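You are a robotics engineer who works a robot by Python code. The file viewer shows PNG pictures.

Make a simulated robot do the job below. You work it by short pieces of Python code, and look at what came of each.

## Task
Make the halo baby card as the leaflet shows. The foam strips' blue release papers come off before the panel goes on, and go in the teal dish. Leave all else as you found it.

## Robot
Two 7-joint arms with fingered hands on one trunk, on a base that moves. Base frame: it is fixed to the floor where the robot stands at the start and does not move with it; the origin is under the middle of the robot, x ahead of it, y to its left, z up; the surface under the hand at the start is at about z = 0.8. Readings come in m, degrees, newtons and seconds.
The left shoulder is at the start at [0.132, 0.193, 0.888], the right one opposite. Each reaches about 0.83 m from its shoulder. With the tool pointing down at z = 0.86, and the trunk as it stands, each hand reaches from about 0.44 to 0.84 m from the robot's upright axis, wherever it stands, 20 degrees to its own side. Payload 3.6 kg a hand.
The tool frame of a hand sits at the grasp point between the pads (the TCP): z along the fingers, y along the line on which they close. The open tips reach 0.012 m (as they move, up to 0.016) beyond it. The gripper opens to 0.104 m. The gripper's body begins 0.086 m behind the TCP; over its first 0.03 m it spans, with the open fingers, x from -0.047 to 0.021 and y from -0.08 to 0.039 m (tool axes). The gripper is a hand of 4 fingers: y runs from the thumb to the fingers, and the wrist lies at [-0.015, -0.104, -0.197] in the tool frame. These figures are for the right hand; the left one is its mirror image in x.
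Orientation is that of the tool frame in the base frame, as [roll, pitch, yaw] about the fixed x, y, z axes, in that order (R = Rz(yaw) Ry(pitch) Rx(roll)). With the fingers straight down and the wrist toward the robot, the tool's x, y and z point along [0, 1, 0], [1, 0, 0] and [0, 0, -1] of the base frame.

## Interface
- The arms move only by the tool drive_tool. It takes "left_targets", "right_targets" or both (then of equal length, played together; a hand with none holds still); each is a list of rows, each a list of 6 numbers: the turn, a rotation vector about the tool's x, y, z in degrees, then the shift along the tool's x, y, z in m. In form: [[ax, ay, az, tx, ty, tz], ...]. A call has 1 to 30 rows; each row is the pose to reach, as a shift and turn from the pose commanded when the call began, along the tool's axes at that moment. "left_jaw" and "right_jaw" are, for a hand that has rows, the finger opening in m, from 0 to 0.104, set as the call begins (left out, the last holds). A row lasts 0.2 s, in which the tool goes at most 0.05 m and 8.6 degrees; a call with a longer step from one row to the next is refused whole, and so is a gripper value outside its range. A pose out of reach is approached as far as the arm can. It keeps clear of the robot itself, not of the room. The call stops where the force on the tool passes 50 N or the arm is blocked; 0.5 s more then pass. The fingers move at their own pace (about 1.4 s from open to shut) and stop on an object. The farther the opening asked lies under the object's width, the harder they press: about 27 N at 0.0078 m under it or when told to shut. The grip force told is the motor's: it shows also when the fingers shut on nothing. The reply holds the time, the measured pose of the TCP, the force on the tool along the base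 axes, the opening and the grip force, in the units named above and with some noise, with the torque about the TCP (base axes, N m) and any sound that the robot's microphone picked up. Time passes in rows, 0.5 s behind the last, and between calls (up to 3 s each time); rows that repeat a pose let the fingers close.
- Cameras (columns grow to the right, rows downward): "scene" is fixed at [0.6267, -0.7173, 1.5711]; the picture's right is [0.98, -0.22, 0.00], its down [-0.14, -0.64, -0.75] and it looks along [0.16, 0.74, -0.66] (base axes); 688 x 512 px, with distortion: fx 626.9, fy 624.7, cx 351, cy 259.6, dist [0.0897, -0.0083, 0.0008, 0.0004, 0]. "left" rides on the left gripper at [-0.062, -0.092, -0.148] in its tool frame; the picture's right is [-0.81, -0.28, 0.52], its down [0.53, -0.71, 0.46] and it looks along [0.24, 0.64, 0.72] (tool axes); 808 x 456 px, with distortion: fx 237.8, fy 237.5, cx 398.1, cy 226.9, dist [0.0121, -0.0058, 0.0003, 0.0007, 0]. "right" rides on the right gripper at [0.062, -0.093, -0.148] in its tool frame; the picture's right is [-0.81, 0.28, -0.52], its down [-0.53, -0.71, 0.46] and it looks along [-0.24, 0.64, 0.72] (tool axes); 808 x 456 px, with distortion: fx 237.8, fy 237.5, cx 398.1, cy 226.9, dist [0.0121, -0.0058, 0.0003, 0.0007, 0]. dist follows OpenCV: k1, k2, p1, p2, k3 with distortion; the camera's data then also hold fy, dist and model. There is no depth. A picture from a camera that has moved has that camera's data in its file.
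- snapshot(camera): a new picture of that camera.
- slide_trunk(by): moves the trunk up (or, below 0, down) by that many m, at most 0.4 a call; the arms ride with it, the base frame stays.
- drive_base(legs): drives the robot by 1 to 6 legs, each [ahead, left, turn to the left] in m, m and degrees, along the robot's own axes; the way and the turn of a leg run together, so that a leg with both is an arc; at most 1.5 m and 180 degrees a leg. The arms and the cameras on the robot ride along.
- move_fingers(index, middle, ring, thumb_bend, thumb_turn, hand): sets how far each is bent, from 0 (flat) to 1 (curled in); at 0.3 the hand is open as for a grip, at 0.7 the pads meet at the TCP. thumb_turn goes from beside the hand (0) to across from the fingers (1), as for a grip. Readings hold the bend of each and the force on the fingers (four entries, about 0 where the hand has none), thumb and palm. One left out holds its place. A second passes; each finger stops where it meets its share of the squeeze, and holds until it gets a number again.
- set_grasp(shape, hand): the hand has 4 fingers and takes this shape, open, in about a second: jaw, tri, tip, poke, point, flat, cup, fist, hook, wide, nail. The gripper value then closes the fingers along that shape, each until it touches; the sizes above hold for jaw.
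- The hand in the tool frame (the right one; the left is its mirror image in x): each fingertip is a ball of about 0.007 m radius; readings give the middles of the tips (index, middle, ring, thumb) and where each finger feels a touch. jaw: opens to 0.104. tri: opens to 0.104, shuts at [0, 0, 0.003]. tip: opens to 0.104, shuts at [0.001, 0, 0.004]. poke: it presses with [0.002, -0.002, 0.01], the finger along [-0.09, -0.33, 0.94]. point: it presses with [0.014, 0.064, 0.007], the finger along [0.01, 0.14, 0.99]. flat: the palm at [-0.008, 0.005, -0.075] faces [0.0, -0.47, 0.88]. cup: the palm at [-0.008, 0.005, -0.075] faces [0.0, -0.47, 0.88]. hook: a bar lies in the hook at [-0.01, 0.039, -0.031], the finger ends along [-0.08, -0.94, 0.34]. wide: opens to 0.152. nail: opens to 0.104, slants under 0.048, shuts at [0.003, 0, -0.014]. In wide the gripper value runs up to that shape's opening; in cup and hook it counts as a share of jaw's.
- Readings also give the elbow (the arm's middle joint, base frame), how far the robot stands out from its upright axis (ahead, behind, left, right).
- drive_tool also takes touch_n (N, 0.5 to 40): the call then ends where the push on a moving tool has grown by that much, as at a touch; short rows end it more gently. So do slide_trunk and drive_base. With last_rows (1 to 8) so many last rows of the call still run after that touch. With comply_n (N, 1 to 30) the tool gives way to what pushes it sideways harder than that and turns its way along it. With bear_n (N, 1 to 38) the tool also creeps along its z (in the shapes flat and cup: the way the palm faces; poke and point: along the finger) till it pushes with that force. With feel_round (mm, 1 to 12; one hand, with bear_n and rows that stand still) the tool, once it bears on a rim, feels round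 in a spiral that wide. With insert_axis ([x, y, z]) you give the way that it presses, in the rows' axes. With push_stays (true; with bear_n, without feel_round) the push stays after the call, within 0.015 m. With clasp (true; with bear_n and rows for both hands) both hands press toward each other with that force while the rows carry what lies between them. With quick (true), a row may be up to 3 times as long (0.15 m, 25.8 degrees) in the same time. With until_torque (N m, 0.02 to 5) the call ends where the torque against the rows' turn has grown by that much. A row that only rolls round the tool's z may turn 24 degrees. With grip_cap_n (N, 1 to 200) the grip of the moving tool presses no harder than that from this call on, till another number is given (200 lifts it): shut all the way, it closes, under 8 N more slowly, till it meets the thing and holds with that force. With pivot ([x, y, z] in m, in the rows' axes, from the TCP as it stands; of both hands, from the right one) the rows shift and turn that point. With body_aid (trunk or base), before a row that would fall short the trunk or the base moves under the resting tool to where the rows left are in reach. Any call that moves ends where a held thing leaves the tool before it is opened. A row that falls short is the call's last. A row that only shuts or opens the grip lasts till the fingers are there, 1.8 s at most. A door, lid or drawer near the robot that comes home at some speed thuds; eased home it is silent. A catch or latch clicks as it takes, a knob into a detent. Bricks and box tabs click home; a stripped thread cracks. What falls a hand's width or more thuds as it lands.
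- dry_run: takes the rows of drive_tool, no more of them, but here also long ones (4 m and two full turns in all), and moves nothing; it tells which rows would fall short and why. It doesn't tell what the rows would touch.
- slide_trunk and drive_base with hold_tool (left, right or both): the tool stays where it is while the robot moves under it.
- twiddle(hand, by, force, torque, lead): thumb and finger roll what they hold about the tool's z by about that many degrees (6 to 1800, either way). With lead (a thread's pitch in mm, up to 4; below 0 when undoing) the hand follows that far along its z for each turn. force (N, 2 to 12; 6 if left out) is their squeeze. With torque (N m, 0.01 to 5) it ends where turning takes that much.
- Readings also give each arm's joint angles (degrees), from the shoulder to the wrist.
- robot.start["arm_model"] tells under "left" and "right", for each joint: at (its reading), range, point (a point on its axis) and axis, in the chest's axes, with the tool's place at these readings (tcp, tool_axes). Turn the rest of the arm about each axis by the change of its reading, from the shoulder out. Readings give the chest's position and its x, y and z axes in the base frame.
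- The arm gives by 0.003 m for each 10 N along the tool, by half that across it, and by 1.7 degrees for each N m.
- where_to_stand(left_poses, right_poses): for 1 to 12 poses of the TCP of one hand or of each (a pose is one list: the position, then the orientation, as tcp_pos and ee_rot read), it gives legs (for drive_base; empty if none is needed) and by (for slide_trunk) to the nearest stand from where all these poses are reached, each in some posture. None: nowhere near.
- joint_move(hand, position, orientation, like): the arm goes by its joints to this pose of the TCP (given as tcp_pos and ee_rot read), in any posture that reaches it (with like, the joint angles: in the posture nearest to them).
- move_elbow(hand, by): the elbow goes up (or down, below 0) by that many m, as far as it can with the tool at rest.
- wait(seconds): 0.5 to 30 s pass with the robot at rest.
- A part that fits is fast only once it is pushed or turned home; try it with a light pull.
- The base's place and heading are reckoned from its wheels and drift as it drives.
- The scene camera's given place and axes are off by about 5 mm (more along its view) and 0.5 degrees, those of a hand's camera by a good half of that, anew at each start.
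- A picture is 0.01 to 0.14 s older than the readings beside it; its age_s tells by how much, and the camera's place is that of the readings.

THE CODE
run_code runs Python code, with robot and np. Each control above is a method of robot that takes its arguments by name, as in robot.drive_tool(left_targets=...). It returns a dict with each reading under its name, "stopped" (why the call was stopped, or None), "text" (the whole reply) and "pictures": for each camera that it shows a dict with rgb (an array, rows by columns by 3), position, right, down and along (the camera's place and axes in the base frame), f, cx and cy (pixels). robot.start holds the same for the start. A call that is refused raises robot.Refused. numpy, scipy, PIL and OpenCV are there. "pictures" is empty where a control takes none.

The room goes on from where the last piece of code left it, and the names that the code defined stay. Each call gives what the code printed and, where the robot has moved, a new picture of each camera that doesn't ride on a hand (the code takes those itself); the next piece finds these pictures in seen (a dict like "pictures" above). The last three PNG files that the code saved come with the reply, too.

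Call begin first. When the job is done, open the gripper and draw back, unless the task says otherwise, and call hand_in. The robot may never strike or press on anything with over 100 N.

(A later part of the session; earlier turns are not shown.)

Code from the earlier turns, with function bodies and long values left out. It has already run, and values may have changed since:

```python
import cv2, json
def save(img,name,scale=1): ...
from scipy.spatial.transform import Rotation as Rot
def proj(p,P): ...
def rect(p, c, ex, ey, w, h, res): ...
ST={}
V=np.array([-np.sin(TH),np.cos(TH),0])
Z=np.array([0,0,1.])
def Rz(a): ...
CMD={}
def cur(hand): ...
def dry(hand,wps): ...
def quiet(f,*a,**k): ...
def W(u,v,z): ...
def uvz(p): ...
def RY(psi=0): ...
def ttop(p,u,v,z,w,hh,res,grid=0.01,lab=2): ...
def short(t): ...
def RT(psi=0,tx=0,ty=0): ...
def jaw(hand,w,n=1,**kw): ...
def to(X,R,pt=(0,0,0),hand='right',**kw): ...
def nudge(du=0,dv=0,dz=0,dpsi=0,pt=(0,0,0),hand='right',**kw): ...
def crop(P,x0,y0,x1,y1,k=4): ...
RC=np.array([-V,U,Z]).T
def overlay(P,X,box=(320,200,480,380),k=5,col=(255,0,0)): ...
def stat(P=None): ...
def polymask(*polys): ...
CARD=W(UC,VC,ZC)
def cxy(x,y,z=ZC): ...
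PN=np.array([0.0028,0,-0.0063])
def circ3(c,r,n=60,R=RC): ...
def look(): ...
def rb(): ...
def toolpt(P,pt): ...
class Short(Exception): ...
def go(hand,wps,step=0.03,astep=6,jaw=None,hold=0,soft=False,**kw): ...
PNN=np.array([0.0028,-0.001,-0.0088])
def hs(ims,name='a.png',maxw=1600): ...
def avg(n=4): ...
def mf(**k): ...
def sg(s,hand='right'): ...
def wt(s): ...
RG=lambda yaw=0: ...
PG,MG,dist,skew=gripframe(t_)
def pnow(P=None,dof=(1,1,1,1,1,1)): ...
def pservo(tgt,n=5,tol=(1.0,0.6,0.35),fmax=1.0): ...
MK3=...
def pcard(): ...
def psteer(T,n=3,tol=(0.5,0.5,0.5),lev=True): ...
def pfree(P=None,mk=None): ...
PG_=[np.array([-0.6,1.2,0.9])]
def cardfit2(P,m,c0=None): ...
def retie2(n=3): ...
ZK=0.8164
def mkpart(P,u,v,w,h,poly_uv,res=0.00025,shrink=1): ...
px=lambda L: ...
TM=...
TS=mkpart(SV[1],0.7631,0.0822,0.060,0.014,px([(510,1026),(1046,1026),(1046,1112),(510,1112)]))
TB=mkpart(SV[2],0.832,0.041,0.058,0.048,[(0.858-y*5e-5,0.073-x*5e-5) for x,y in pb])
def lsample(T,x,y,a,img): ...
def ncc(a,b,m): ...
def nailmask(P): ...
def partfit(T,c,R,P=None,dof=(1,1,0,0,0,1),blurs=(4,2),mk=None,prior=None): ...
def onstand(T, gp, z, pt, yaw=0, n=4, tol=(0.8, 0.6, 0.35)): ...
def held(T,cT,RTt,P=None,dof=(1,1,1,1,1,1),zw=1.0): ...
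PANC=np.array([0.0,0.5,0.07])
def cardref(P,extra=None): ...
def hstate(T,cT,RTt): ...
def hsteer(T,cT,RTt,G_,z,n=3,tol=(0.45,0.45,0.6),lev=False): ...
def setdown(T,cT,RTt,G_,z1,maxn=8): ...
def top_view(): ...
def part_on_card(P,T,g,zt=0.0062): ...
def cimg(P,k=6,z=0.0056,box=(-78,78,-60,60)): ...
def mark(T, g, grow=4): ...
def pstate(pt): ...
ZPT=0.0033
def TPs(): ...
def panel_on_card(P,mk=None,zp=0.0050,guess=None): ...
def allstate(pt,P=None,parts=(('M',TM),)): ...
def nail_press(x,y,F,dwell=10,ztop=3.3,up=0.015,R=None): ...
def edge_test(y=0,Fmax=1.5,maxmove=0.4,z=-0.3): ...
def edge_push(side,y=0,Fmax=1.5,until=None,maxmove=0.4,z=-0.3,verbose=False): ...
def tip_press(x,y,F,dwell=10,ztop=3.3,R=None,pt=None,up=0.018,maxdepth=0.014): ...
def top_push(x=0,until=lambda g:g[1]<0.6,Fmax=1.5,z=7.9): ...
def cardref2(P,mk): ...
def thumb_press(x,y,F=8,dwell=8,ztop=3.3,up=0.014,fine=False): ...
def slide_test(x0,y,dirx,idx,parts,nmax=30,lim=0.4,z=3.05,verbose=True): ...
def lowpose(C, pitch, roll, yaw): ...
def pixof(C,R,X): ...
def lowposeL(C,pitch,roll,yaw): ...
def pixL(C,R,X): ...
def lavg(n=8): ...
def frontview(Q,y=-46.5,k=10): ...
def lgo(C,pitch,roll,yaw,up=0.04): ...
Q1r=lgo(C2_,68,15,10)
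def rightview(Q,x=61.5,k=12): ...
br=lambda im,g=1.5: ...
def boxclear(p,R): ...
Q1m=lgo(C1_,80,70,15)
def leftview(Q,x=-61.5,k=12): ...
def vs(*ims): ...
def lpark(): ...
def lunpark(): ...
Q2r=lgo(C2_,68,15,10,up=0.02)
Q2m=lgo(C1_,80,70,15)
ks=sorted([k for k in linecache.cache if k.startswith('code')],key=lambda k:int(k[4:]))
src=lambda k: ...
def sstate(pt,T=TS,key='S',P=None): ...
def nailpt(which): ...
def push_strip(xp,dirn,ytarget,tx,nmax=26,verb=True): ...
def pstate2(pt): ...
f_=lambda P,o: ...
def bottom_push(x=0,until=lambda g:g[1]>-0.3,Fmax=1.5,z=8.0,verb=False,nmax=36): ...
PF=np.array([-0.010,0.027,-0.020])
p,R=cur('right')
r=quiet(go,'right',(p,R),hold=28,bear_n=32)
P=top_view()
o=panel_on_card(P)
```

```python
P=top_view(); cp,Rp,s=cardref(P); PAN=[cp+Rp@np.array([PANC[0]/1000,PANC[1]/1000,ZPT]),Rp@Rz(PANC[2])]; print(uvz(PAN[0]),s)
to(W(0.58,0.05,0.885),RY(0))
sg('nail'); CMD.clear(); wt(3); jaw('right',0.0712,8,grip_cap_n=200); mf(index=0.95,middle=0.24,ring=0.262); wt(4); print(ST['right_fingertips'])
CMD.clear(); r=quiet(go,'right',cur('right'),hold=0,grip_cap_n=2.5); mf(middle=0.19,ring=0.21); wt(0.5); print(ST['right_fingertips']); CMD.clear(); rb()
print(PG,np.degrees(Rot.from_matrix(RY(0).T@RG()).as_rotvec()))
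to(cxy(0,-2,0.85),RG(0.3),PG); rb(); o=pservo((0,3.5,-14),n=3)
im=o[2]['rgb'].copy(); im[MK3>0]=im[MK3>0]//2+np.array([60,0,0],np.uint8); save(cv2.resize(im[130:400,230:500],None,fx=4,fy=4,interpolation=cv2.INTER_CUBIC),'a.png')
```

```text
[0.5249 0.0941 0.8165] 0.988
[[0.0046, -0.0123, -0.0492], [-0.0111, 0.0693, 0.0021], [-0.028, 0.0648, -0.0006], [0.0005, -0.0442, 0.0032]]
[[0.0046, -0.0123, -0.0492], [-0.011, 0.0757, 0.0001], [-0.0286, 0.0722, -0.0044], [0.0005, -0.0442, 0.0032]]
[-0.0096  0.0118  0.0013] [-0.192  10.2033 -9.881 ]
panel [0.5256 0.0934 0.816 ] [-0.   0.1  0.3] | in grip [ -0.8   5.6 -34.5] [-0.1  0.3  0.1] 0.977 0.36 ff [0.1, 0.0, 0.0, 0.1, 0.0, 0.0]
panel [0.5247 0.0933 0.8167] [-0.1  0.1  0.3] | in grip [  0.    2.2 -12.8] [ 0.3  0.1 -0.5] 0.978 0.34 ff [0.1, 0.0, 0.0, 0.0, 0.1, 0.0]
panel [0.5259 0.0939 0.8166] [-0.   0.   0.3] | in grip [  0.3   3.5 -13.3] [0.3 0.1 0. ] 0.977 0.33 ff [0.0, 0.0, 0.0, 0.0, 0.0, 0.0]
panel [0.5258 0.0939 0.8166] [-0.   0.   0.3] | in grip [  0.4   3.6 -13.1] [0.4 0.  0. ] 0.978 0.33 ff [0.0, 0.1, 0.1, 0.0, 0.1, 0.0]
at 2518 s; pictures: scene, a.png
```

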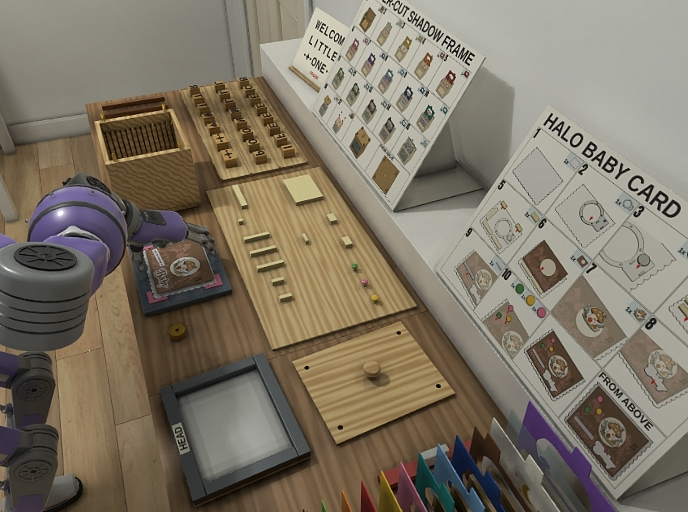

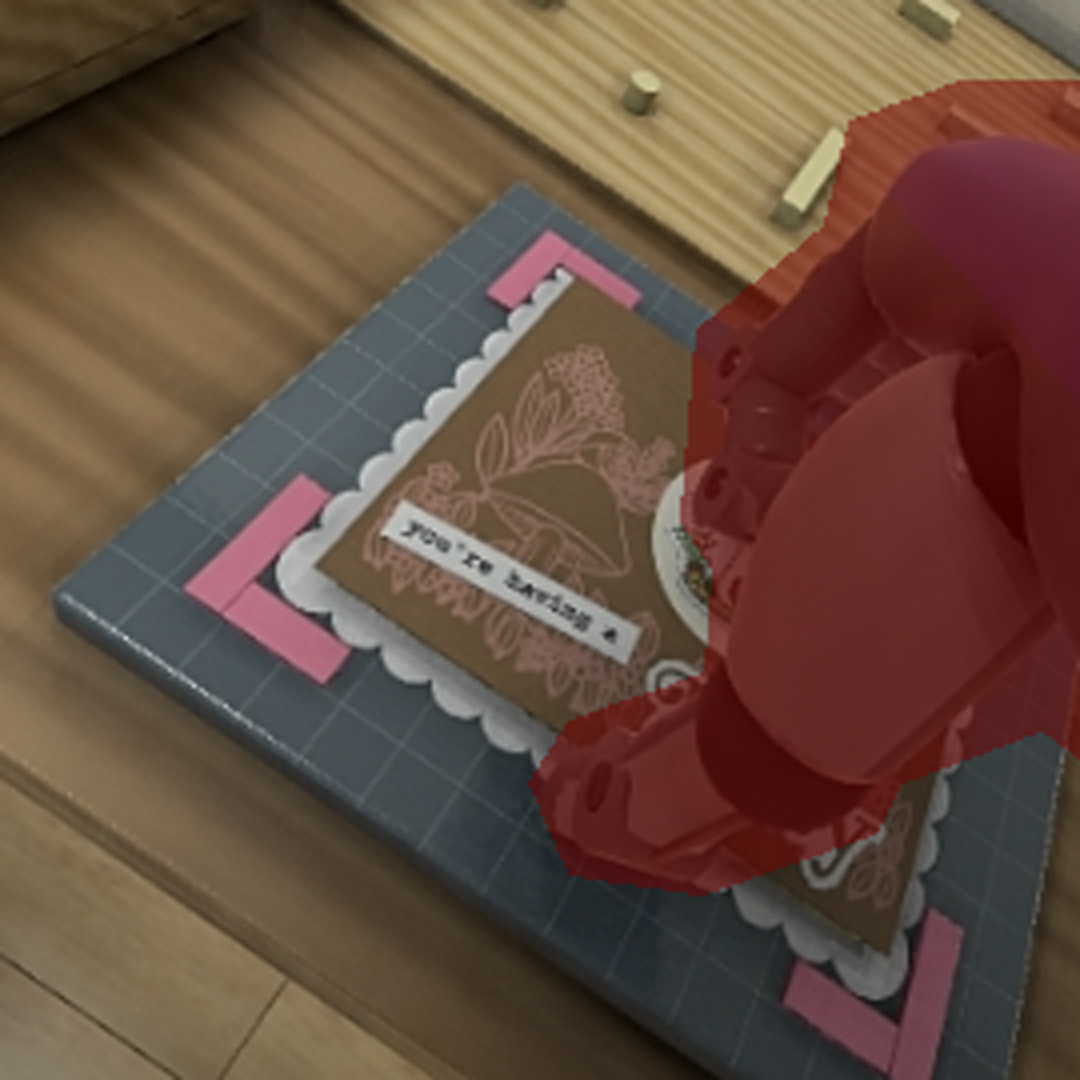

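```python
o=pservo((0,3.3,-7),n=2)
for i in range(12):
    nudge(dz=-0.0006,hold=3); o=pnow(); print('    F',ST['right_mean force'])
    if max(ST['right_finger forces'])>0.5 or ST['right_mean force'][2]>0.7: break
stat()
```

```text
panel [0.5258 0.0939 0.8167] [-0.   0.   0.3] | in grip [  0.4   3.6 -13.1] [0.4 0.  0. ] 0.979 0.33 ff [0.0, 0.1, 0.1, 0.0, 0.1, 0.0]
panel [0.5254 0.094  0.8168] [-0.2  0.   0.2] | in grip [ 0.1  3.  -6.8] [ 0.3  0.  -0. ] 0.975 0.33 ff [0.0, 0.0, 0.0, 0.0, 0.0, 0.0]
panel [0.5253 0.0932 0.8172] [ 0.  -0.   0.3] | in grip [-0.9  3.4 -6.8] [ 0.3  0.  -0. ] 0.979 0.33 ff [0.0, 0.0, 0.0, 0.0, 0.1, 0.1]
    F [0.11, -0.16, 0.02]
panel [0.5255 0.0924 0.8161] [ 0.1 -0.1  0.3] | in grip [-0.9  3.4 -5.8] [0.3 0.  0. ] 0.978 0.33 ff [0.0, 0.0, 0.0, 0.1, 0.0, 0.1]
    F [-0.15, -0.14, 0.09]
panel [0.5255 0.0924 0.816 ] [ 0.1 -0.   0.2] | in grip [-0.9  3.4 -5.9] [0.3 0.1 0. ] 0.978 0.33 ff [0.0, 0.0, 0.0, 0.0, 0.0, 0.1]
    F [0.01, -0.48, -0.16]
panel [0.5259 0.0933 0.8166] [-0.  -0.   0.2] | in grip [-0.9  3.4 -4.9] [0.3 0.  0. ] 0.977 0.33 ff [0.0, 0.0, 0.1, 0.1, 0.1, 0.0]
    F [0.04, -0.19, -0.19]
panel [0.5259 0.0933 0.8166] [-0.  -0.   0.2] | in grip [-0.9  3.4 -4.9] [0.3 0.  0. ] 0.977 0.33 ff [0.0, 0.0, 0.1, 0.0, 0.1, 0.0]
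    F [0.21, -0.23, -0.07]
panel [0.5254 0.0924 0.8173] [ 0.1 -0.1  0.3] | in grip [-0.5  4.2 -3.9] [ 0.4 -0.   0. ] 0.972 0.33 ff [0.0, 0.1, 0.1, 0.0, 0.0, 0.0]
    F [-0.19, -0.11, 0.09]
panel [0.5255 0.0938 0.8164] [-0.  -0.   0.3] | in grip [-0.9  3.2 -3.9] [ 0.4 -0.   0. ] 0.975 0.33 ff [0.0, 0.0, 0.0, 0.0, 0.1, 0.0]
    F [-0.11, -0.16, 0.14]
panel [0.5248 0.0941 0.8165] [-0.1  0.   0.2] | in grip [-0.7  3.8 -3.6] [ 0.4  0.  -0. ] 0.973 0.33 ff [0.0, 0.0, 0.1, 0.0, 2.6, 0.1]
    F [0.74, -0.11, 2.57]
w 0.0454 ff [0.0, 0.0, 0.1, 0.0, 2.6, 0.1] F [0.74, -0.11, 2.57] touch [[-0.0065, -0.047, 0.0105]]
at 2526 s; pictures: scene
```

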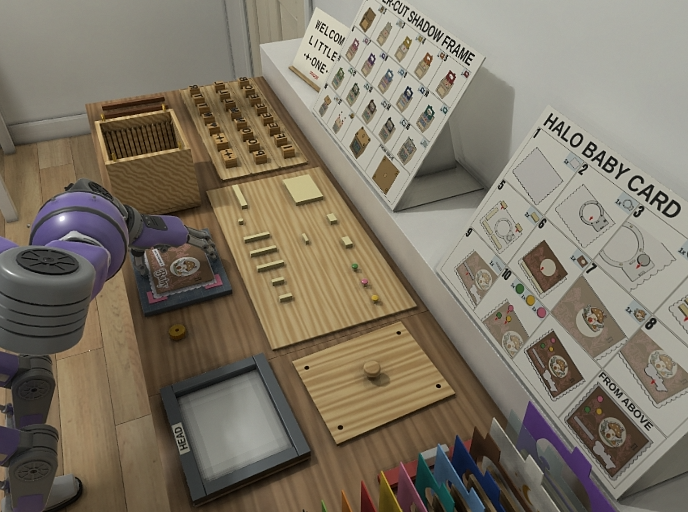

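```python
nudge(dz=0.0006,hold=3); o=pnow()
for i in range(10):
    if o[3][1]<0.3: break
    f=ST['right_finger forces'][4]
    nudge(du=0.0005,dz=0.0002 if f>1.0 else 0,hold=2); o=pnow()
mf(middle=0.275,ring=0.295); stat(); wt(1.0); stat(); print(ST['right_fingertips'],ST['right_bend']); o=pnow()
```

```text
panel [0.5249 0.0941 0.8165] [-0.1  0.   0.2] | in grip [-0.7  3.9 -3.8] [0.4 0.  0. ] 0.973 0.33 ff [0.1, 0.1, 0.0, 0.1, 0.6, 0.0]
panel [0.5248 0.0942 0.8165] [-0.1  0.   0.2] | in grip [-0.8  3.9 -3.8] [0.4 0.  0. ] 0.972 0.33 ff [0.1, 0.0, 0.1, 0.1, 0.6, 0.0]
panel [0.5249 0.0945 0.8175] [ 0.1 -0.   0.4] | in grip [-1.2  2.9 -3.9] [0.4 0.  0. ] 0.976 0.33 ff [0.0, 0.0, 0.0, 0.1, 0.0, 0.1]
panel [0.5253 0.093  0.8163] [-0.1  0.1  0.3] | in grip [-0.3  2.4 -3.9] [0.3 0.  0. ] 0.977 0.33 ff [0.1, 0.1, 0.0, 0.0, 0.1, 0.0]
panel [0.5252 0.0943 0.8167] [-0.1  0.1  0.3] | in grip [-0.7  1.4 -3.9] [0.3 0.1 0. ] 0.978 0.33 ff [0.0, 0.0, 0.0, 0.1, 0.1, 0.0]
panel [0.5252 0.0943 0.8167] [-0.1  0.1  0.3] | in grip [-0.7  1.5 -3.9] [0.3 0.  0. ] 0.977 0.33 ff [0.0, 0.0, 0.0, 0.0, 0.1, 0.0]
panel [0.5254 0.0925 0.8177] [-0.   0.   0.3] | in grip [-1.2  0.5 -3.9] [0.3 0.1 0. ] 0.978 0.33 ff [0.0, 0.0, 0.1, 0.0, 0.0, 0.1]
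panel [0.5254 0.0939 0.8178] [-0.1  0.1  0.2] | in grip [-1.5 -0.3 -3.4] [0.4 0.1 0.1] 0.978 0.34 ff [0.0, 0.1, 0.0, 0.0, 2.1, 0.0]
w 0.0459 ff [0.0, 0.3, 0.1, 0.0, 2.0, 0.0] F [-0.09, 0.07, 2.03] touch [[-0.0118, 0.0664, 0.0072], [-0.0052, -0.0481, 0.0105]] 
w 0.0465 ff [0.0, 1.6, 1.3, 0.0, 1.2, 0.1] F [0.46, 0.32, 2.16] touch [[-0.0147, 0.0674, 0.0098], [-0.0267, 0.0565, 0.0028], [-0.0027, -0.0409, 0.0069]] 
[[0.0046, -0.0123, -0.0492], [-0.0115, 0.0657, 0.003], [-0.0267, 0.0614, -0.0008], [0.0006, -0.0453, 0.0016]] [0.95, 0.26, 0.29, 0.44, 0.99]
panel [0.5231 0.0941 0.817 ] [-0.1  0.1  0.3] | in grip [-1.5 -2.1 -3.9] [ 0.   0.1 -0.1] 0.977 0.34 ff [0.0, 1.6, 1.3, 0.0, 1.2, 0.1]
at 2534 s; pictures: scene
```

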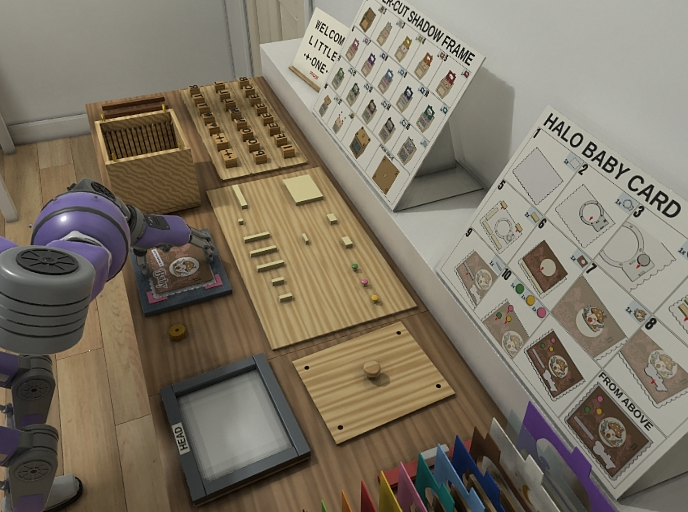

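```python
for i in range(4):
    r=nudge(dz=0.0012,hold=3); stat(); o=pnow()
    if r['stopped']: print(r['stopped']); break
wt(1.0); stat(); o=pnow()
```

```text
w 0.0465 ff [0.0, 0.5, 0.4, 0.0, 0.7, 0.0] F [0.55, 0.09, 0.96] touch [[-0.0105, 0.0578, 0.0057], [-0.0267, 0.0561, 0.0018], [-0.0009, -0.0401, 0.0068]] 
panel [0.5238 0.0926 0.8173] [-0.1  0.1  0.2] | in grip [-1.  -2.8 -4.9] [ 0.2  0.1 -0.1] 0.976 0.34 ff [0.0, 0.5, 0.4, 0.0, 0.7, 0.0]
w 0.0465 ff [0.0, 0.9, 0.2, 0.0, 0.6, 0.0] F [0.37, 0.37, 0.94] touch [[-0.011, 0.0601, 0.0075], [-0.0011, -0.0404, 0.0073]] 
panel [0.5219 0.0942 0.8173] [-0.2  0.   0.3] | in grip [-0.8 -3.  -5.4] [ 0.2  0.1 -0. ] 0.978 0.34 ff [0.0, 0.9, 0.2, 0.0, 0.6, 0.0]
!! stopped: stopped in row 3 (right hand): the held thing left the tool; the commanded pose is now the measured one err 0.0007 0.4
w 0.0461 ff [0.1, 0.2, 0.0, 0.1, 0.2, 0.0] F [-0.4, -0.09, 0.76] touch None 
panel [0.5215 0.0938 0.8164] [-0.2  0.1  0.3] | in grip [-0.8 -3.8 -7. ] [0.2 0.1 0.1] 0.979 0.34 ff [0.1, 0.2, 0.0, 0.1, 0.2, 0.0]
stopped in row 3 (right hand): the held thing left the tool; the commanded pose is now the measured one
w 0.0461 ff [0.1, 0.2, 0.0, 0.1, 0.3, 0.1] F [0.0, 0.07, 0.17] touch [[-0.011, 0.0601, 0.0075], [-0.0011, -0.0404, 0.0073]] 
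panel [0.5215 0.0938 0.8164] [-0.2  0.1  0.3] | in grip [-0.8 -3.8 -6.9] [0.2 0.1 0. ] 0.978 0.34 ff [0.1, 0.2, 0.0, 0.1, 0.3, 0.1]
at 2538 s; pictures: scene
```

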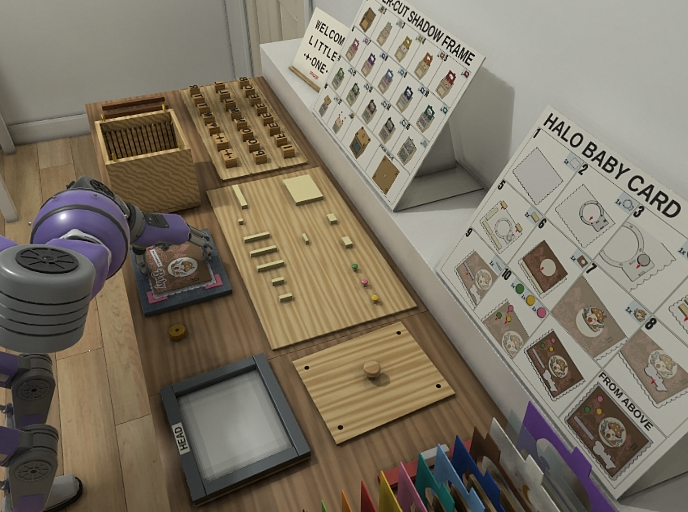

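```python
mf(middle=0.2,ring=0.22); wt(0.7); CMD.clear(); rb(); nudge(du=-0.002,dz=0.002,step=0.002); nudge(dz=0.04,step=0.008)
to(W(0.57,0.02,0.875),RY(0)); sg('nail'); CMD.clear(); wt(2.5); jaw('right',0.016,9,grip_cap_n=4); rb()
PG_[0]=np.array([0,-1.3,0.3]); P=top_view(); o=panel_on_card(P); print(o[:3]); allstate(PN,P,(('M',TM),('B',TB),('S',TS)))
SVD=[]
for (u,v,z) in ((0.78,-0.10,0.87),(0.83,-0.14,0.86),(0.83,-0.19,0.86)):
    try:
        to(W(u,v,z),RY(0),hold=2); SVD.append(avg(4))
    except Short as ex: print(u,v,ex)
hs([ttop(SVD[-1],0.817,-0.08,ZK,0.14,0.06,0.0001)]); save(crop(SVD[-1],250,160,450,330,6),'b.png')
```

```text
(array([-0.06, -0.99,  0.4 ]), 0.986, 306)
  tip [99.7 43.6 62.8] panel [-0.06 -0.99  0.4 ] 0.986 [('M', [11.33, 8.5, 0.58], 0.987), ('B', [29.48, -32.92, 30.64], 0.988), ('S', [-31.66, -30.06, 6.36], 0.995)] F [0.29, -0.17, 0.03]
0.83 -0.14 right hand would fall short: row 1 (row 1: joint 7 at its end (1 is at the shoulder); short by 0.004 m and 0.0 degrees; another posture of the arm reaches the last pose; with body_aid the robot looks for a place from which the rows are in reach)
0.83 -0.19 right hand would fall short: row 1 (row 1: joint 7 at its end (1 is at the shoulder); short by 0.031 m and 0.0 degrees; the last pose is in reach with the trunk moved by -0.05 m; with body_aid the robot looks for a place from which the rows are in reach)
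at 2554 s; pictures: scene, a.png, b.png
```

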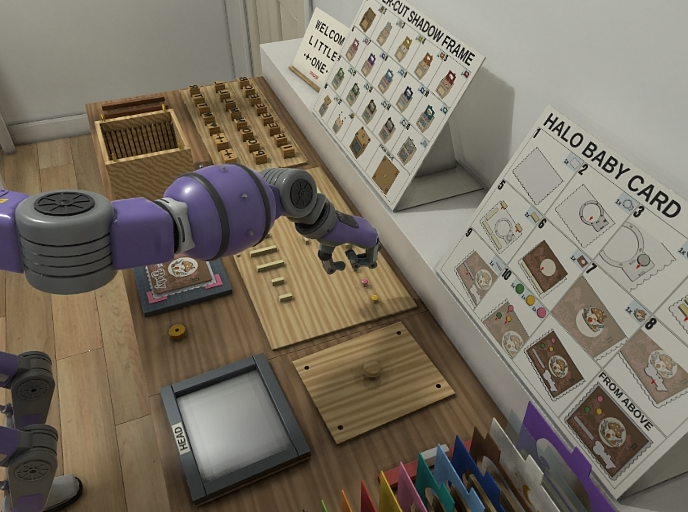

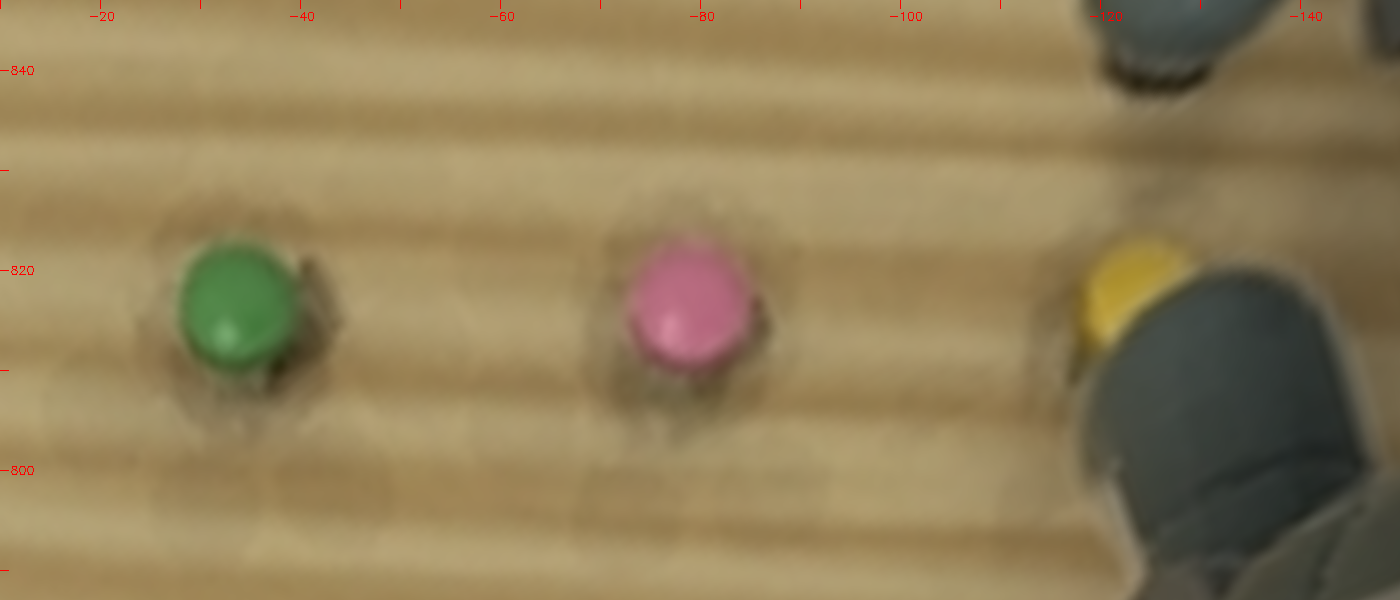

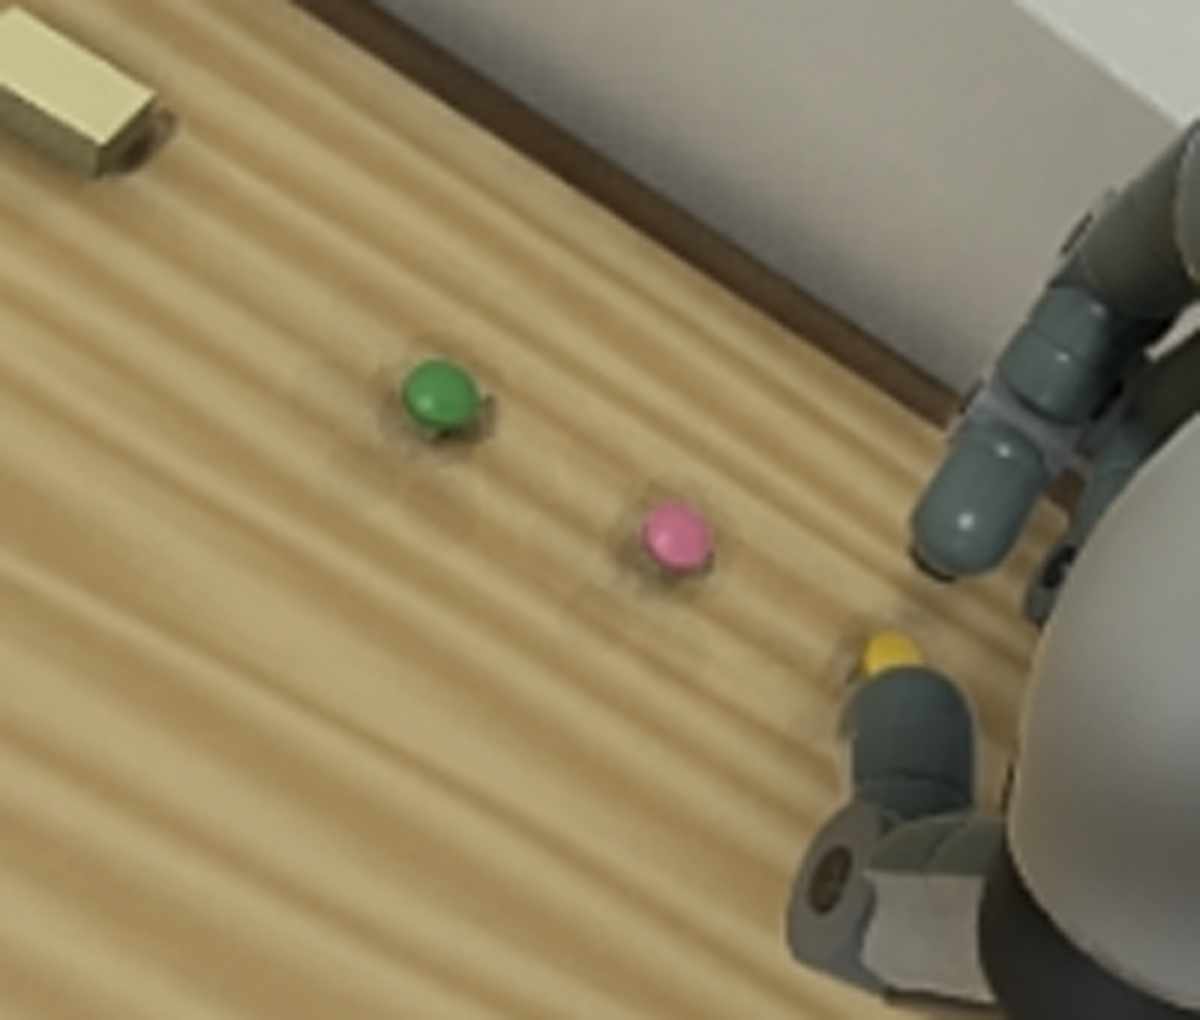

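```python
ims=[]
for Q in (Q1m,Q2m,Q1r,Q2r):
    im=rect(Q,W(0.817,-0.03,0.8164),-V,-Z,0.26,0.036,0.001/6).copy(); cv2.line(im,(0,108),(1560,108),(255,0,0),1); ims.append(br(im,1.2))
save(vs(*ims),'a.png')
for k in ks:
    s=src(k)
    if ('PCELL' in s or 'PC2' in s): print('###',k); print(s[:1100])
```

```text
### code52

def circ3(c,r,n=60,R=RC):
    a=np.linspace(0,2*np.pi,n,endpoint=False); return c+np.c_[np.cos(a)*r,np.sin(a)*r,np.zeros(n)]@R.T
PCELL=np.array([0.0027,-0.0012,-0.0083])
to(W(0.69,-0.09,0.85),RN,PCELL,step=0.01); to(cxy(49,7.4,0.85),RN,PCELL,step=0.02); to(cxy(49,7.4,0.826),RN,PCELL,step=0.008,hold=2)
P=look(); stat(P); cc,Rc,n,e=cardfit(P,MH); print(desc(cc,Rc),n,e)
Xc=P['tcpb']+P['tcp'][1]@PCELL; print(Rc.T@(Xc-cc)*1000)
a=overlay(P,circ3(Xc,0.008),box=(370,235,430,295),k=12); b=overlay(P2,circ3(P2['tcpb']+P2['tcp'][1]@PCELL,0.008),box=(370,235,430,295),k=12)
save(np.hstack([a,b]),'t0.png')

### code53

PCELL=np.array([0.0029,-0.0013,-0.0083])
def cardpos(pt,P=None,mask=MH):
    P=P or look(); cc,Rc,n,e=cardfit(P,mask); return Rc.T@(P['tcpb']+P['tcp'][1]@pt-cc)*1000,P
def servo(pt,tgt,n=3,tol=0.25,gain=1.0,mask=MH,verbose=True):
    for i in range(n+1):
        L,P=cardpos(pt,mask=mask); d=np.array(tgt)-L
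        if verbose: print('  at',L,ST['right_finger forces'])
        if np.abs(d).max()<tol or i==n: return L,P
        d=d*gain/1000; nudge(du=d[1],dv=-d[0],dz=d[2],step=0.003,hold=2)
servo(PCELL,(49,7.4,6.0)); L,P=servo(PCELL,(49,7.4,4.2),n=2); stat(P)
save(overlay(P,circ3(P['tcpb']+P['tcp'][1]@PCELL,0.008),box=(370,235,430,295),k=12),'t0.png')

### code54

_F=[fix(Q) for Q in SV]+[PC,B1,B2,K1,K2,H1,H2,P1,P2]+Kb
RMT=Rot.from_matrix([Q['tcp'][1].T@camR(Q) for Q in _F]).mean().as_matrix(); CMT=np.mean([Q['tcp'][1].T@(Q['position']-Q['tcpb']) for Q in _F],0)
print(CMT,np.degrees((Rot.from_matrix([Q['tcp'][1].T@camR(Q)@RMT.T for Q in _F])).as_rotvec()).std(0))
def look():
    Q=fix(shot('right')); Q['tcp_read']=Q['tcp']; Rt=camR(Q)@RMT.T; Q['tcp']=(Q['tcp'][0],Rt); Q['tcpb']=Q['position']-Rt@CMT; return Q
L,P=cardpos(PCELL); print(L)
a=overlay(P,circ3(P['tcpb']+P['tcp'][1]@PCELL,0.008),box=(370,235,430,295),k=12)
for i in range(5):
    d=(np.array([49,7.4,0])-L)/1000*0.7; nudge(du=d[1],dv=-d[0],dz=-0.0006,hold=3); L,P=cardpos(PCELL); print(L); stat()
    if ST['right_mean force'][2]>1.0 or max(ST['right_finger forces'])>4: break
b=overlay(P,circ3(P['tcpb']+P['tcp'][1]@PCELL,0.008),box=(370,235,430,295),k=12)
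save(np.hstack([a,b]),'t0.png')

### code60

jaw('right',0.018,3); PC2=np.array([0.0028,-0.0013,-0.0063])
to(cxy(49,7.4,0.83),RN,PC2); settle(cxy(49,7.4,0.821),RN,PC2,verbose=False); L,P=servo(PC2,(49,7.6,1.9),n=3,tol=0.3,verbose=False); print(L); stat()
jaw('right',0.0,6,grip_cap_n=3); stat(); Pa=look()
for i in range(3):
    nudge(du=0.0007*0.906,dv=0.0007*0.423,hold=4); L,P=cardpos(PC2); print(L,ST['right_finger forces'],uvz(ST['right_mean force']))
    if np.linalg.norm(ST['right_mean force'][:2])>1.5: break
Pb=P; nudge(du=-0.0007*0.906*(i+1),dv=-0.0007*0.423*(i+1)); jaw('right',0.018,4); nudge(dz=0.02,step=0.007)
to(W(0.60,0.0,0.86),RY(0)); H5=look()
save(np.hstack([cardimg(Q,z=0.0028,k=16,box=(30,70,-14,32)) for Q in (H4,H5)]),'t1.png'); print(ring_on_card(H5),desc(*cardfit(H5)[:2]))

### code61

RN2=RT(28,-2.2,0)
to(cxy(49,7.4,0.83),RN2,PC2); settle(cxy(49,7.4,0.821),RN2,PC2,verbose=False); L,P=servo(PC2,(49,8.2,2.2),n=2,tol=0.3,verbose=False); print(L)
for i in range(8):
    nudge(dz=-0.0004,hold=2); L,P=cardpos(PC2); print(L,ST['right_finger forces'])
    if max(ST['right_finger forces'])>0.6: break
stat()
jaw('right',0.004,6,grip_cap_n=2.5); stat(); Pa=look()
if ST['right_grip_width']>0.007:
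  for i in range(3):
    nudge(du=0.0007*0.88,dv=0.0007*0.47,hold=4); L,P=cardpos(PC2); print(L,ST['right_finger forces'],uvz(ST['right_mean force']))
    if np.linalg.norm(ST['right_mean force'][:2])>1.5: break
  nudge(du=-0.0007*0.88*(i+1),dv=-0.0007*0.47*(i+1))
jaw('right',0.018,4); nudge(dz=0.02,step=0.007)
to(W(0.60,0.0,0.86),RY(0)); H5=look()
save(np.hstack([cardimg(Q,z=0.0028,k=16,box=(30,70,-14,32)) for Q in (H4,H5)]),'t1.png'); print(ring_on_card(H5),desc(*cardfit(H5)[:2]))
at 2554 s; pictures: a.png
```

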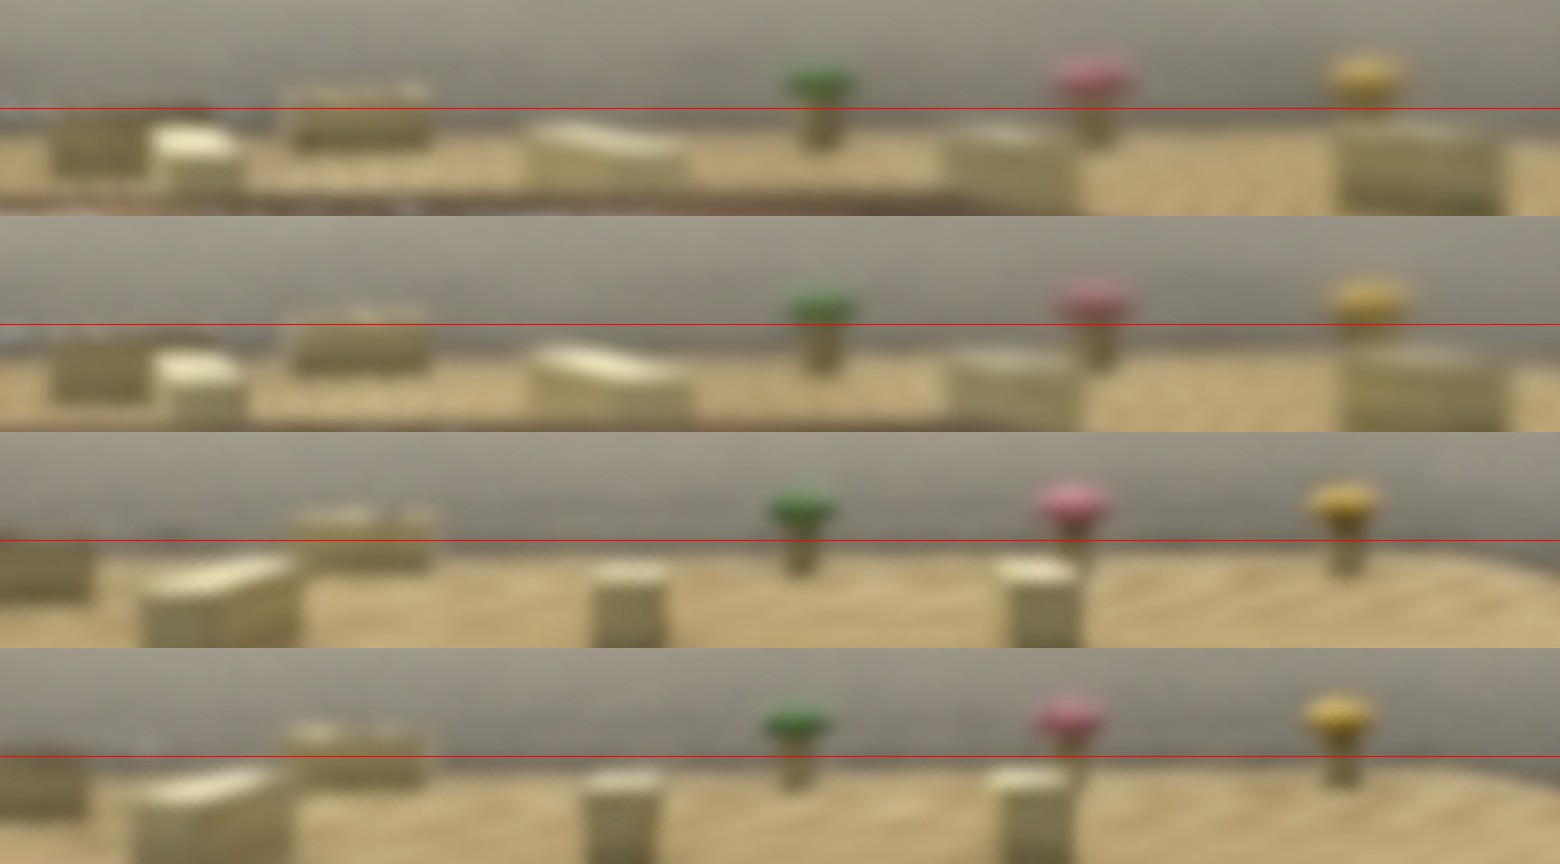

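```python
FEAT={'green':lambda I:(I[...,1]-I[...,0])/(I[...,1]+I[...,0]+10),'pink':lambda I:(I[...,2]-I[...,1])/(I[...,2]+I[...,1]+10),'yellow':lambda I:(I[...,1]-I[...,2])/(I[...,1]+I[...,2]+10)}
def dotpts(c,r=0.006,h=0.0036):
    return np.vstack([circ3(c+Z*h*zz,r*rr,24) for rr,zz in ((1,0),(1,0.35),(0.87,0.65),(0.6,0.88),(0.25,1))])
def dotmask(P,c,box,r=0.006,h=0.0036,ss=8):
    q=(proj(P,dotpts(c,r,h))-box[:2]+0.5)*ss-0.5; m=np.zeros(((box[3]-box[1])*ss,(box[2]-box[0])*ss),np.uint8)
    cv2.fillConvexPoly(m,cv2.convexHull((q*16).round().astype(np.int32)),255,cv2.LINE_AA,4)
    return cv2.GaussianBlur(cv2.resize(m.astype(np.float32)/255,(box[2]-box[0],box[3]-box[1]),interpolation=cv2.INTER_AREA),(0,0),0.8)
def fingermask(P):
    m=polymask([(420,238),(430,190),(470,150),(808,150),(808,456),(595,456),(555,360),(490,312),(455,322),(425,325),(418,305),(419,270)])
    t=np.array(ST['right_fingertips'] if 'tips' not in P else P['tips'])
    def blob(X,r):
        q=proj(P,toolpt(P,X))[0]; rr=int(round(r*237/np.linalg.norm(toolpt(P,X)-P['position'])+0.5)); q=(int(round(q[0])),int(round(q[1]))); cv2.circle(m,q,rr,1,-1); return q,rr
    q,rr=blob(t[0],0.0073); cv2.line(m,q,(450,190),1,2*rr)
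    q,rr=blob(t[3],0.0075); q2,r2=blob(t[3]+[0,-0.019,-0.006],0.011); cv2.line(m,q,q2,1,2*rr); cv2.line(m,q2,(430,300),1,2*r2)
    return m
def dotres(P,col,c,cref,mk,r=0.006,h=0.0036,w=17):
    q=proj(P,cref)[0].round().astype(int); box=np.array([q[0]-w,q[1]-w,q[0]+w+1,q[1]+w+1])
    I=cv2.GaussianBlur(P['rgb'][box[1]:box[3],box[0]:box[2]].astype(np.float32),(0,0),0.5); f=FEAT[col](I); ok=mk[box[1]:box[3],box[0]:box[2]]==0
    m=dotmask(P,c,box,r,h)[ok]; f=f[ok]; vis=m.sum()/max(dotmask(P,c,box,r,h).sum(),1); m=m-m.mean(); f=f-f.mean()
    return m/(np.linalg.norm(m)+1e-6)-f/np.linalg.norm(f),vis
def gn(f,y,h=0.15,n=14,cap=1.5):
    y=np.array(y,float)
    for it in range(n):
        r0=f(y); J=np.stack([(f(y+d*h)-f(y-d*h))/(2*h) for d in np.eye(len(y))],1); st=-np.linalg.solve(J.T@J+1e-6*np.eye(len(y)),J.T@r0); st*=min(1,cap/(np.abs(st).max()+1e-9)); y=y+st
        if np.abs(st).max()<0.01: break
    return y
def dotfit(P,col,c0,mk=None):
    mk=fingermask(P) if mk is None else mk; f=lambda y:dotres(P,col,c0+np.r_[y,0]/1000,c0,mk,DR,DH)[0]
    y0=min(([a,b] for a in (-3,0,3) for b in (-3,0,3)),key=lambda y:(f(np.array(y,float))**2).sum()); y=gn(f,y0); c=c0+np.r_[y,0]/1000
    r_,vis=dotres(P,col,c,c0,mk,DR,DH); return c,round(1-0.5*float((r_**2).sum()),3),round(float(vis),2)
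DR,DH=0.006,0.0036
RDt=lambda yaw:RT(yaw,-2.2,0)
DV=[]
for (u,v,z,yw) in ((0.80,-0.11,0.85,-20),(0.81,-0.16,0.84,-30),(0.76,-0.16,0.84,-30),(0.80,-0.09,0.84,-30),(0.74,-0.10,0.84,-20),(0.79,-0.14,0.89,-30)):
    try:
        to(W(u,v,z),RDt(yw),PNN,hold=2); Q=avg(3); Q['tips']=ST['right_fingertips']; DV.append(Q)
    except Short as ex: print(u,v,ex)
DOT={'green':W(0.816,-0.034,0.8158),'pink':W(0.816,-0.079,0.8158),'yellow':W(0.816,-0.124,0.8158)}
for col,c0 in DOT.items():
    out=[dotfit(Q,col,c0) for Q in DV]; print(col,[(uvz(o[0])[:2].round(4).tolist(),o[1],o[2]) for o in out])
```

```text
!! stopped: None err 0.0061 0.3
green [([0.8161, -0.0334], 0.988, 1.0), ([0.817, -0.0326], 0.988, 1.0), ([0.8164, -0.0335], 0.987, 1.0), ([0.8162, -0.0331], 0.988, 1.0), ([0.8173, -0.0329], 0.983, 1.0), ([0.8174, -0.0342], 0.989, 1.0)]
pink [([0.8162, -0.0783], 0.977, 1.0), ([0.8169, -0.0778], 0.988, 1.0), ([0.8165, -0.0784], 0.983, 1.0), ([0.8163, -0.0781], 0.975, 1.0), ([0.8175, -0.0782], 0.964, 1.0), ([0.8172, -0.0792], 0.981, 1.0)]
yellow [([0.8162, -0.1221], 0.938, 1.0), ([0.8168, -0.1226], 0.972, 1.0), ([0.8161, -0.1232], 0.969, 1.0), ([0.8162, -0.122], 0.908, 0.72), ([0.8166, -0.1231], 0.941, 1.0), ([0.817, -0.124], 0.963, 1.0)]
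at 2561 s; pictures: scene
```

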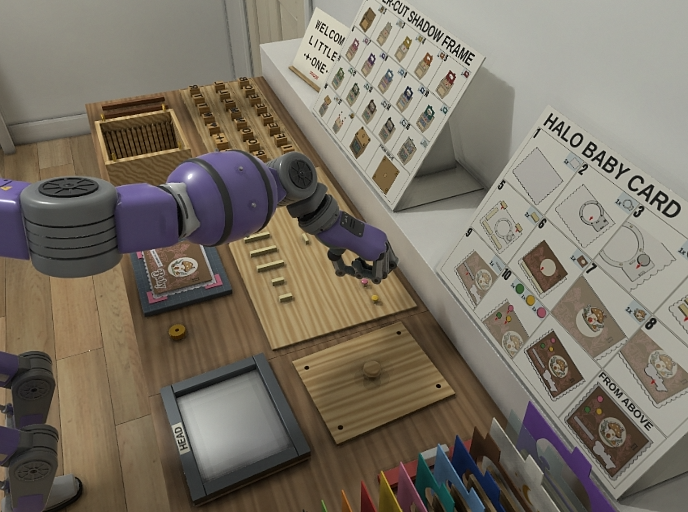

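```python
for col in ('green','pink'):
    cs=[dotfit(Q,col,DOT[col])[0] for Q in DV]; mks=[fingermask(Q) for Q in DV]
    def f(y): return np.concatenate([dotres(Q,col,c+np.r_[y[2+2*i:4+2*i],0]/1000,c,mk,y[0]/1000,y[1]/1000)[0] for i,(Q,c,mk) in enumerate(zip(DV,cs,mks))])
    y=gn(f,[6,3.6]+[0]*12); print(col,y[:2])
DOT={k:np.mean([dotfit(Q,k,c)[0] for Q in DV],0) for k,c in DOT.items()}; print({k:uvz(c) for k,c in DOT.items()})
for col in DOT: print(col,short(dry('right',[(DOT[col]+Z*0.02-RDt(-25)@PNN,RDt(-25)),(DOT[col]-Z*0.002-RDt(-25)@PNN,RDt(-25))])))
print(ST['right_joint angles'],ST['trunk travel left (down, up)'])
```

```text
green [5.8043 3.5975]
pink [5.9584 3.9245]
{'green': array([ 0.8167, -0.0333,  0.8158]), 'pink': array([ 0.8168, -0.0783,  0.8158]), 'yellow': array([ 0.8165, -0.1228,  0.8158])}
green every row is in reach
pink every row is in reach
yellow every row is in reach
[120.6, 38.2, -105.6, 64.1, -120.3, 57.5, -110.0] [-0.379, 0.157]
at 2561 s; pictures: scene
```

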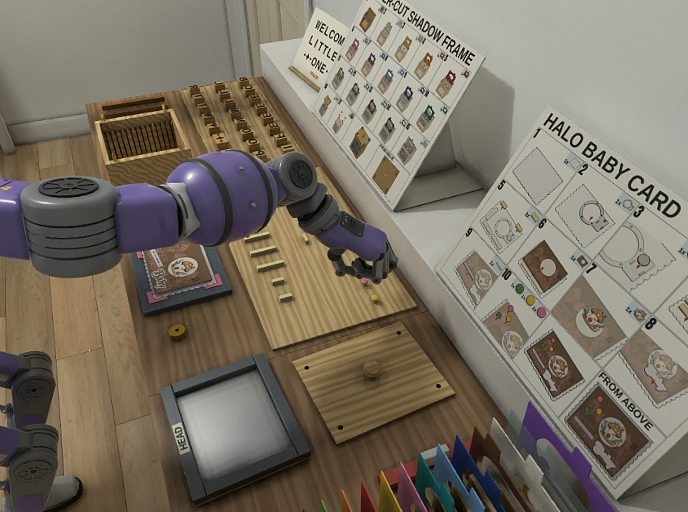

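```python
DR,DH=0.0059,0.0037; PD=np.array([0.003,-0.0014,-0.0088]); YD=-25
def ondot(col,z,n=4,tol=(0.55,0.55,0.35)):
    for i in range(n+1):
        P=look(); c,sc,vis=dotfit(P,col,DOT[col]); 
        if sc<0.75 or vis<0.25: print('  weak'); c=DOT[col]
        tgt=c.copy(); tgt[2]=z; d=uvz(tgt-toolpt(P,PD))*1000; F=ST['right_mean force']
        print('  dot',uvz(c)[:2].round(4),sc,vis,'to go',d.round(1),'F',F,max(ST['right_finger forces']))
        if (np.abs(d)<tol).all() or i==n or F[2]>1.5: return P,c
        d=d*(1.0 if np.linalg.norm(d)>3 else 0.6)/1000; nudge(du=d[0],dv=d[1],dz=d[2],step=0.004,hold=3)
def dotshow(P,c,k=9):
    im=P['rgb'].copy(); mk=fingermask(P)>0; im[mk]=im[mk]//8*7+np.array([25,0,0],np.uint8); Q=dict(P); Q['rgb']=im
    return overlay(Q,np.vstack([circ3(c,DR,24)]),box=(368,232,432,296),k=k)
def todot(col):
    jaw('right',0.019,5,grip_cap_n=3)
    to(DOT[col]+Z*0.03,RDt(YD),PD,hold=2); rb(); to(DOT[col]+Z*0.016,RDt(YD),PD,step=0.007,hold=2)
    P,c=ondot(col,0.8255,n=2,tol=(0.8,0.8,0.8)); a=dotshow(P,c); P,c=ondot(col,0.8190,n=2,tol=(0.7,0.7,0.6)); b=dotshow(P,c); P,c=ondot(col,0.8148,n=6)
    hs([a,b,dotshow(P,c)]); print(ST['right_fingertips']); return P,c
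P,c=todot('green')
```

```text
dot [ 0.8167 -0.0333] 0.928 0.94 to go [ 1.1  0.8 -6.1] F [0.3, 0.41, -0.25] 0.1
  dot [ 0.817  -0.0332] 0.928 0.77 to go [-1.1  0.2  0.9] F [0.11, 0.21, 0.03] 0.1
  dot [ 0.8171 -0.0333] 0.926 0.77 to go [-1.   0.2  0.8] F [0.11, -0.11, -0.21] 0.0
  dot [ 0.8171 -0.0333] 0.929 0.78 to go [-0.9  0.2 -5.7] F [0.11, -0.11, -0.21] 0.0
  dot [ 0.8175 -0.0349] 0.957 0.98 to go [1.2 0.6 0.1] F [-0.23, 0.09, 0.16] 0.1
  dot [ 0.817  -0.0328] 0.951 0.96 to go [0.2 0.4 1.3] F [0.24, -0.1, -0.01] 0.1
  dot [ 0.8171 -0.0328] 0.95 0.97 to go [ 0.3  0.4 -2.9] F [0.24, -0.1, -0.01] 0.1
  dot [ 0.8176 -0.0333] 0.958 0.98 to go [ 0.6 -0.1 -2.5] F [-0.04, 0.24, 0.07] 0.1
  dot [ 0.8173 -0.0333] 0.952 0.96 to go [-0.6 -0.2 -0.5] F [0.24, -0.47, 0.07] 0.1
  dot [ 0.8164 -0.0327] 0.957 0.99 to go [-0.2  0.5  0.9] F [0.02, -0.26, 0.19] 0.1
  dot [ 0.8165 -0.0326] 0.959 0.99 to go [-0.3  0.6  0.9] F [0.21, 0.21, 0.01] 0.1
  dot [ 0.8168 -0.0326] 0.952 0.97 to go [-0.4 -1.  -0.9] F [0.06, -0.07, 0.09] 0.1
  dot [ 0.8175 -0.0336] 0.959 0.99 to go [ 0.5 -0.8 -0.9] F [-0.32, -0.45, 0.11] 0.1
[[0.0027, 0.0168, -0.0139], [-0.0102, -0.004, -0.0474], [-0.0246, -0.0073, -0.0553], [0.0016, -0.0176, -0.0154]]
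at 2574 s; pictures: scene, a.png
```

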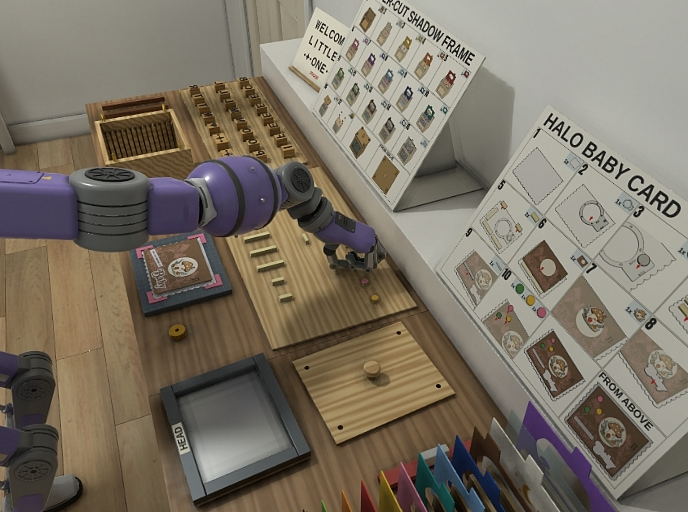

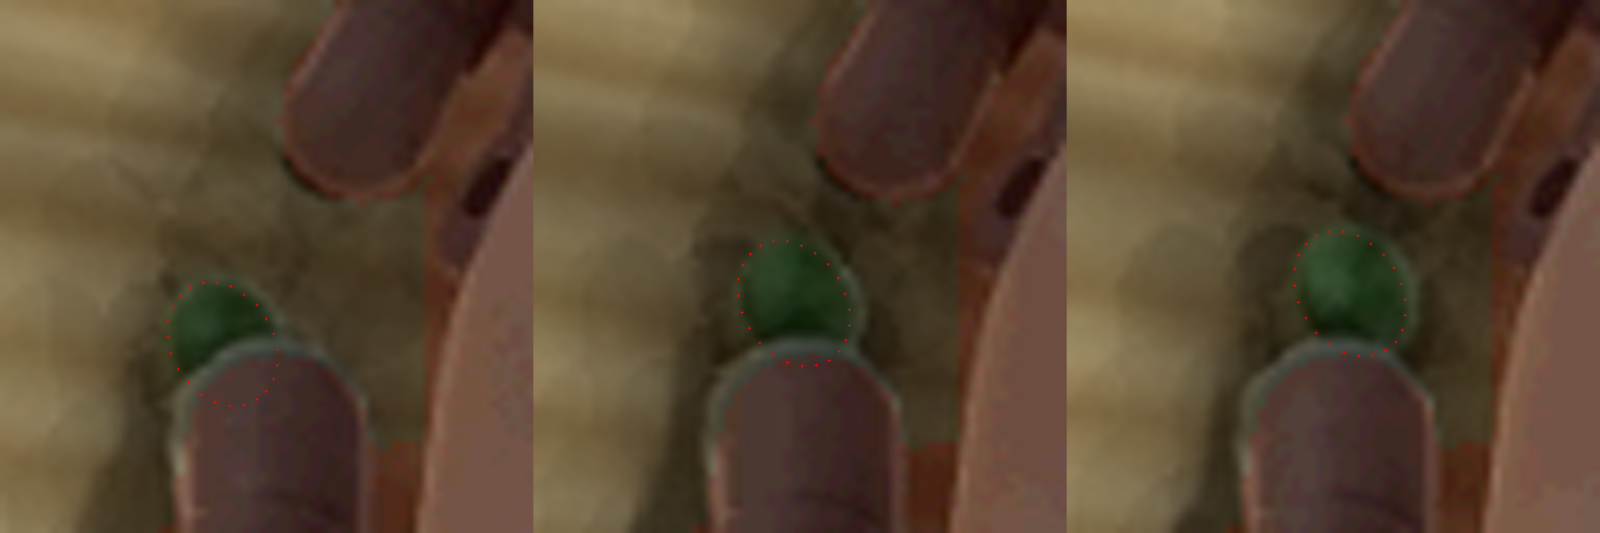

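```python
def finedot(col,z,n=14,tol=(0.55,0.5,0.5),gain=0.35):
    for i in range(n+1):
        P=look(); c,sc,vis=dotfit(P,col,DOT[col]); tgt=c.copy(); tgt[2]=z; d=uvz(tgt-toolpt(P,PD))*1000; dt=P['tcp'][1].T@(tgt-toolpt(P,PD))*1000; F=ST['right_mean force']
        print('  to go',d.round(1),'tool',dt.round(1),sc,vis,F[2])
        if (np.abs(dt)<tol).all() or i==n or F[2]>1.5 or sc<0.75: return P,c
        d=d*gain/1000; nudge(du=d[0],dv=d[1],dz=d[2],step=0.004,hold=3)
P,c=finedot('green',0.8148)
```

```text
to go [ 0.5 -0.9 -0.9] tool [-0.5  0.8  0.9] 0.96 0.99 0.11
  to go [ 0.6 -0.9 -0.9] tool [-0.5  0.8  1. ] 0.96 0.99 0.24
  to go [ 0.   0.5 -0.8] tool [ 0.4 -0.2  0.8] 0.956 0.98 -0.04
  to go [-0.1  0.7  0.5] tool [ 0.6 -0.3 -0.6] 0.96 0.99 0.4
  to go [-0.   0.6  0.4] tool [ 0.5 -0.3 -0.5] 0.958 0.99 0.06
at 2578 s; pictures: scene
```

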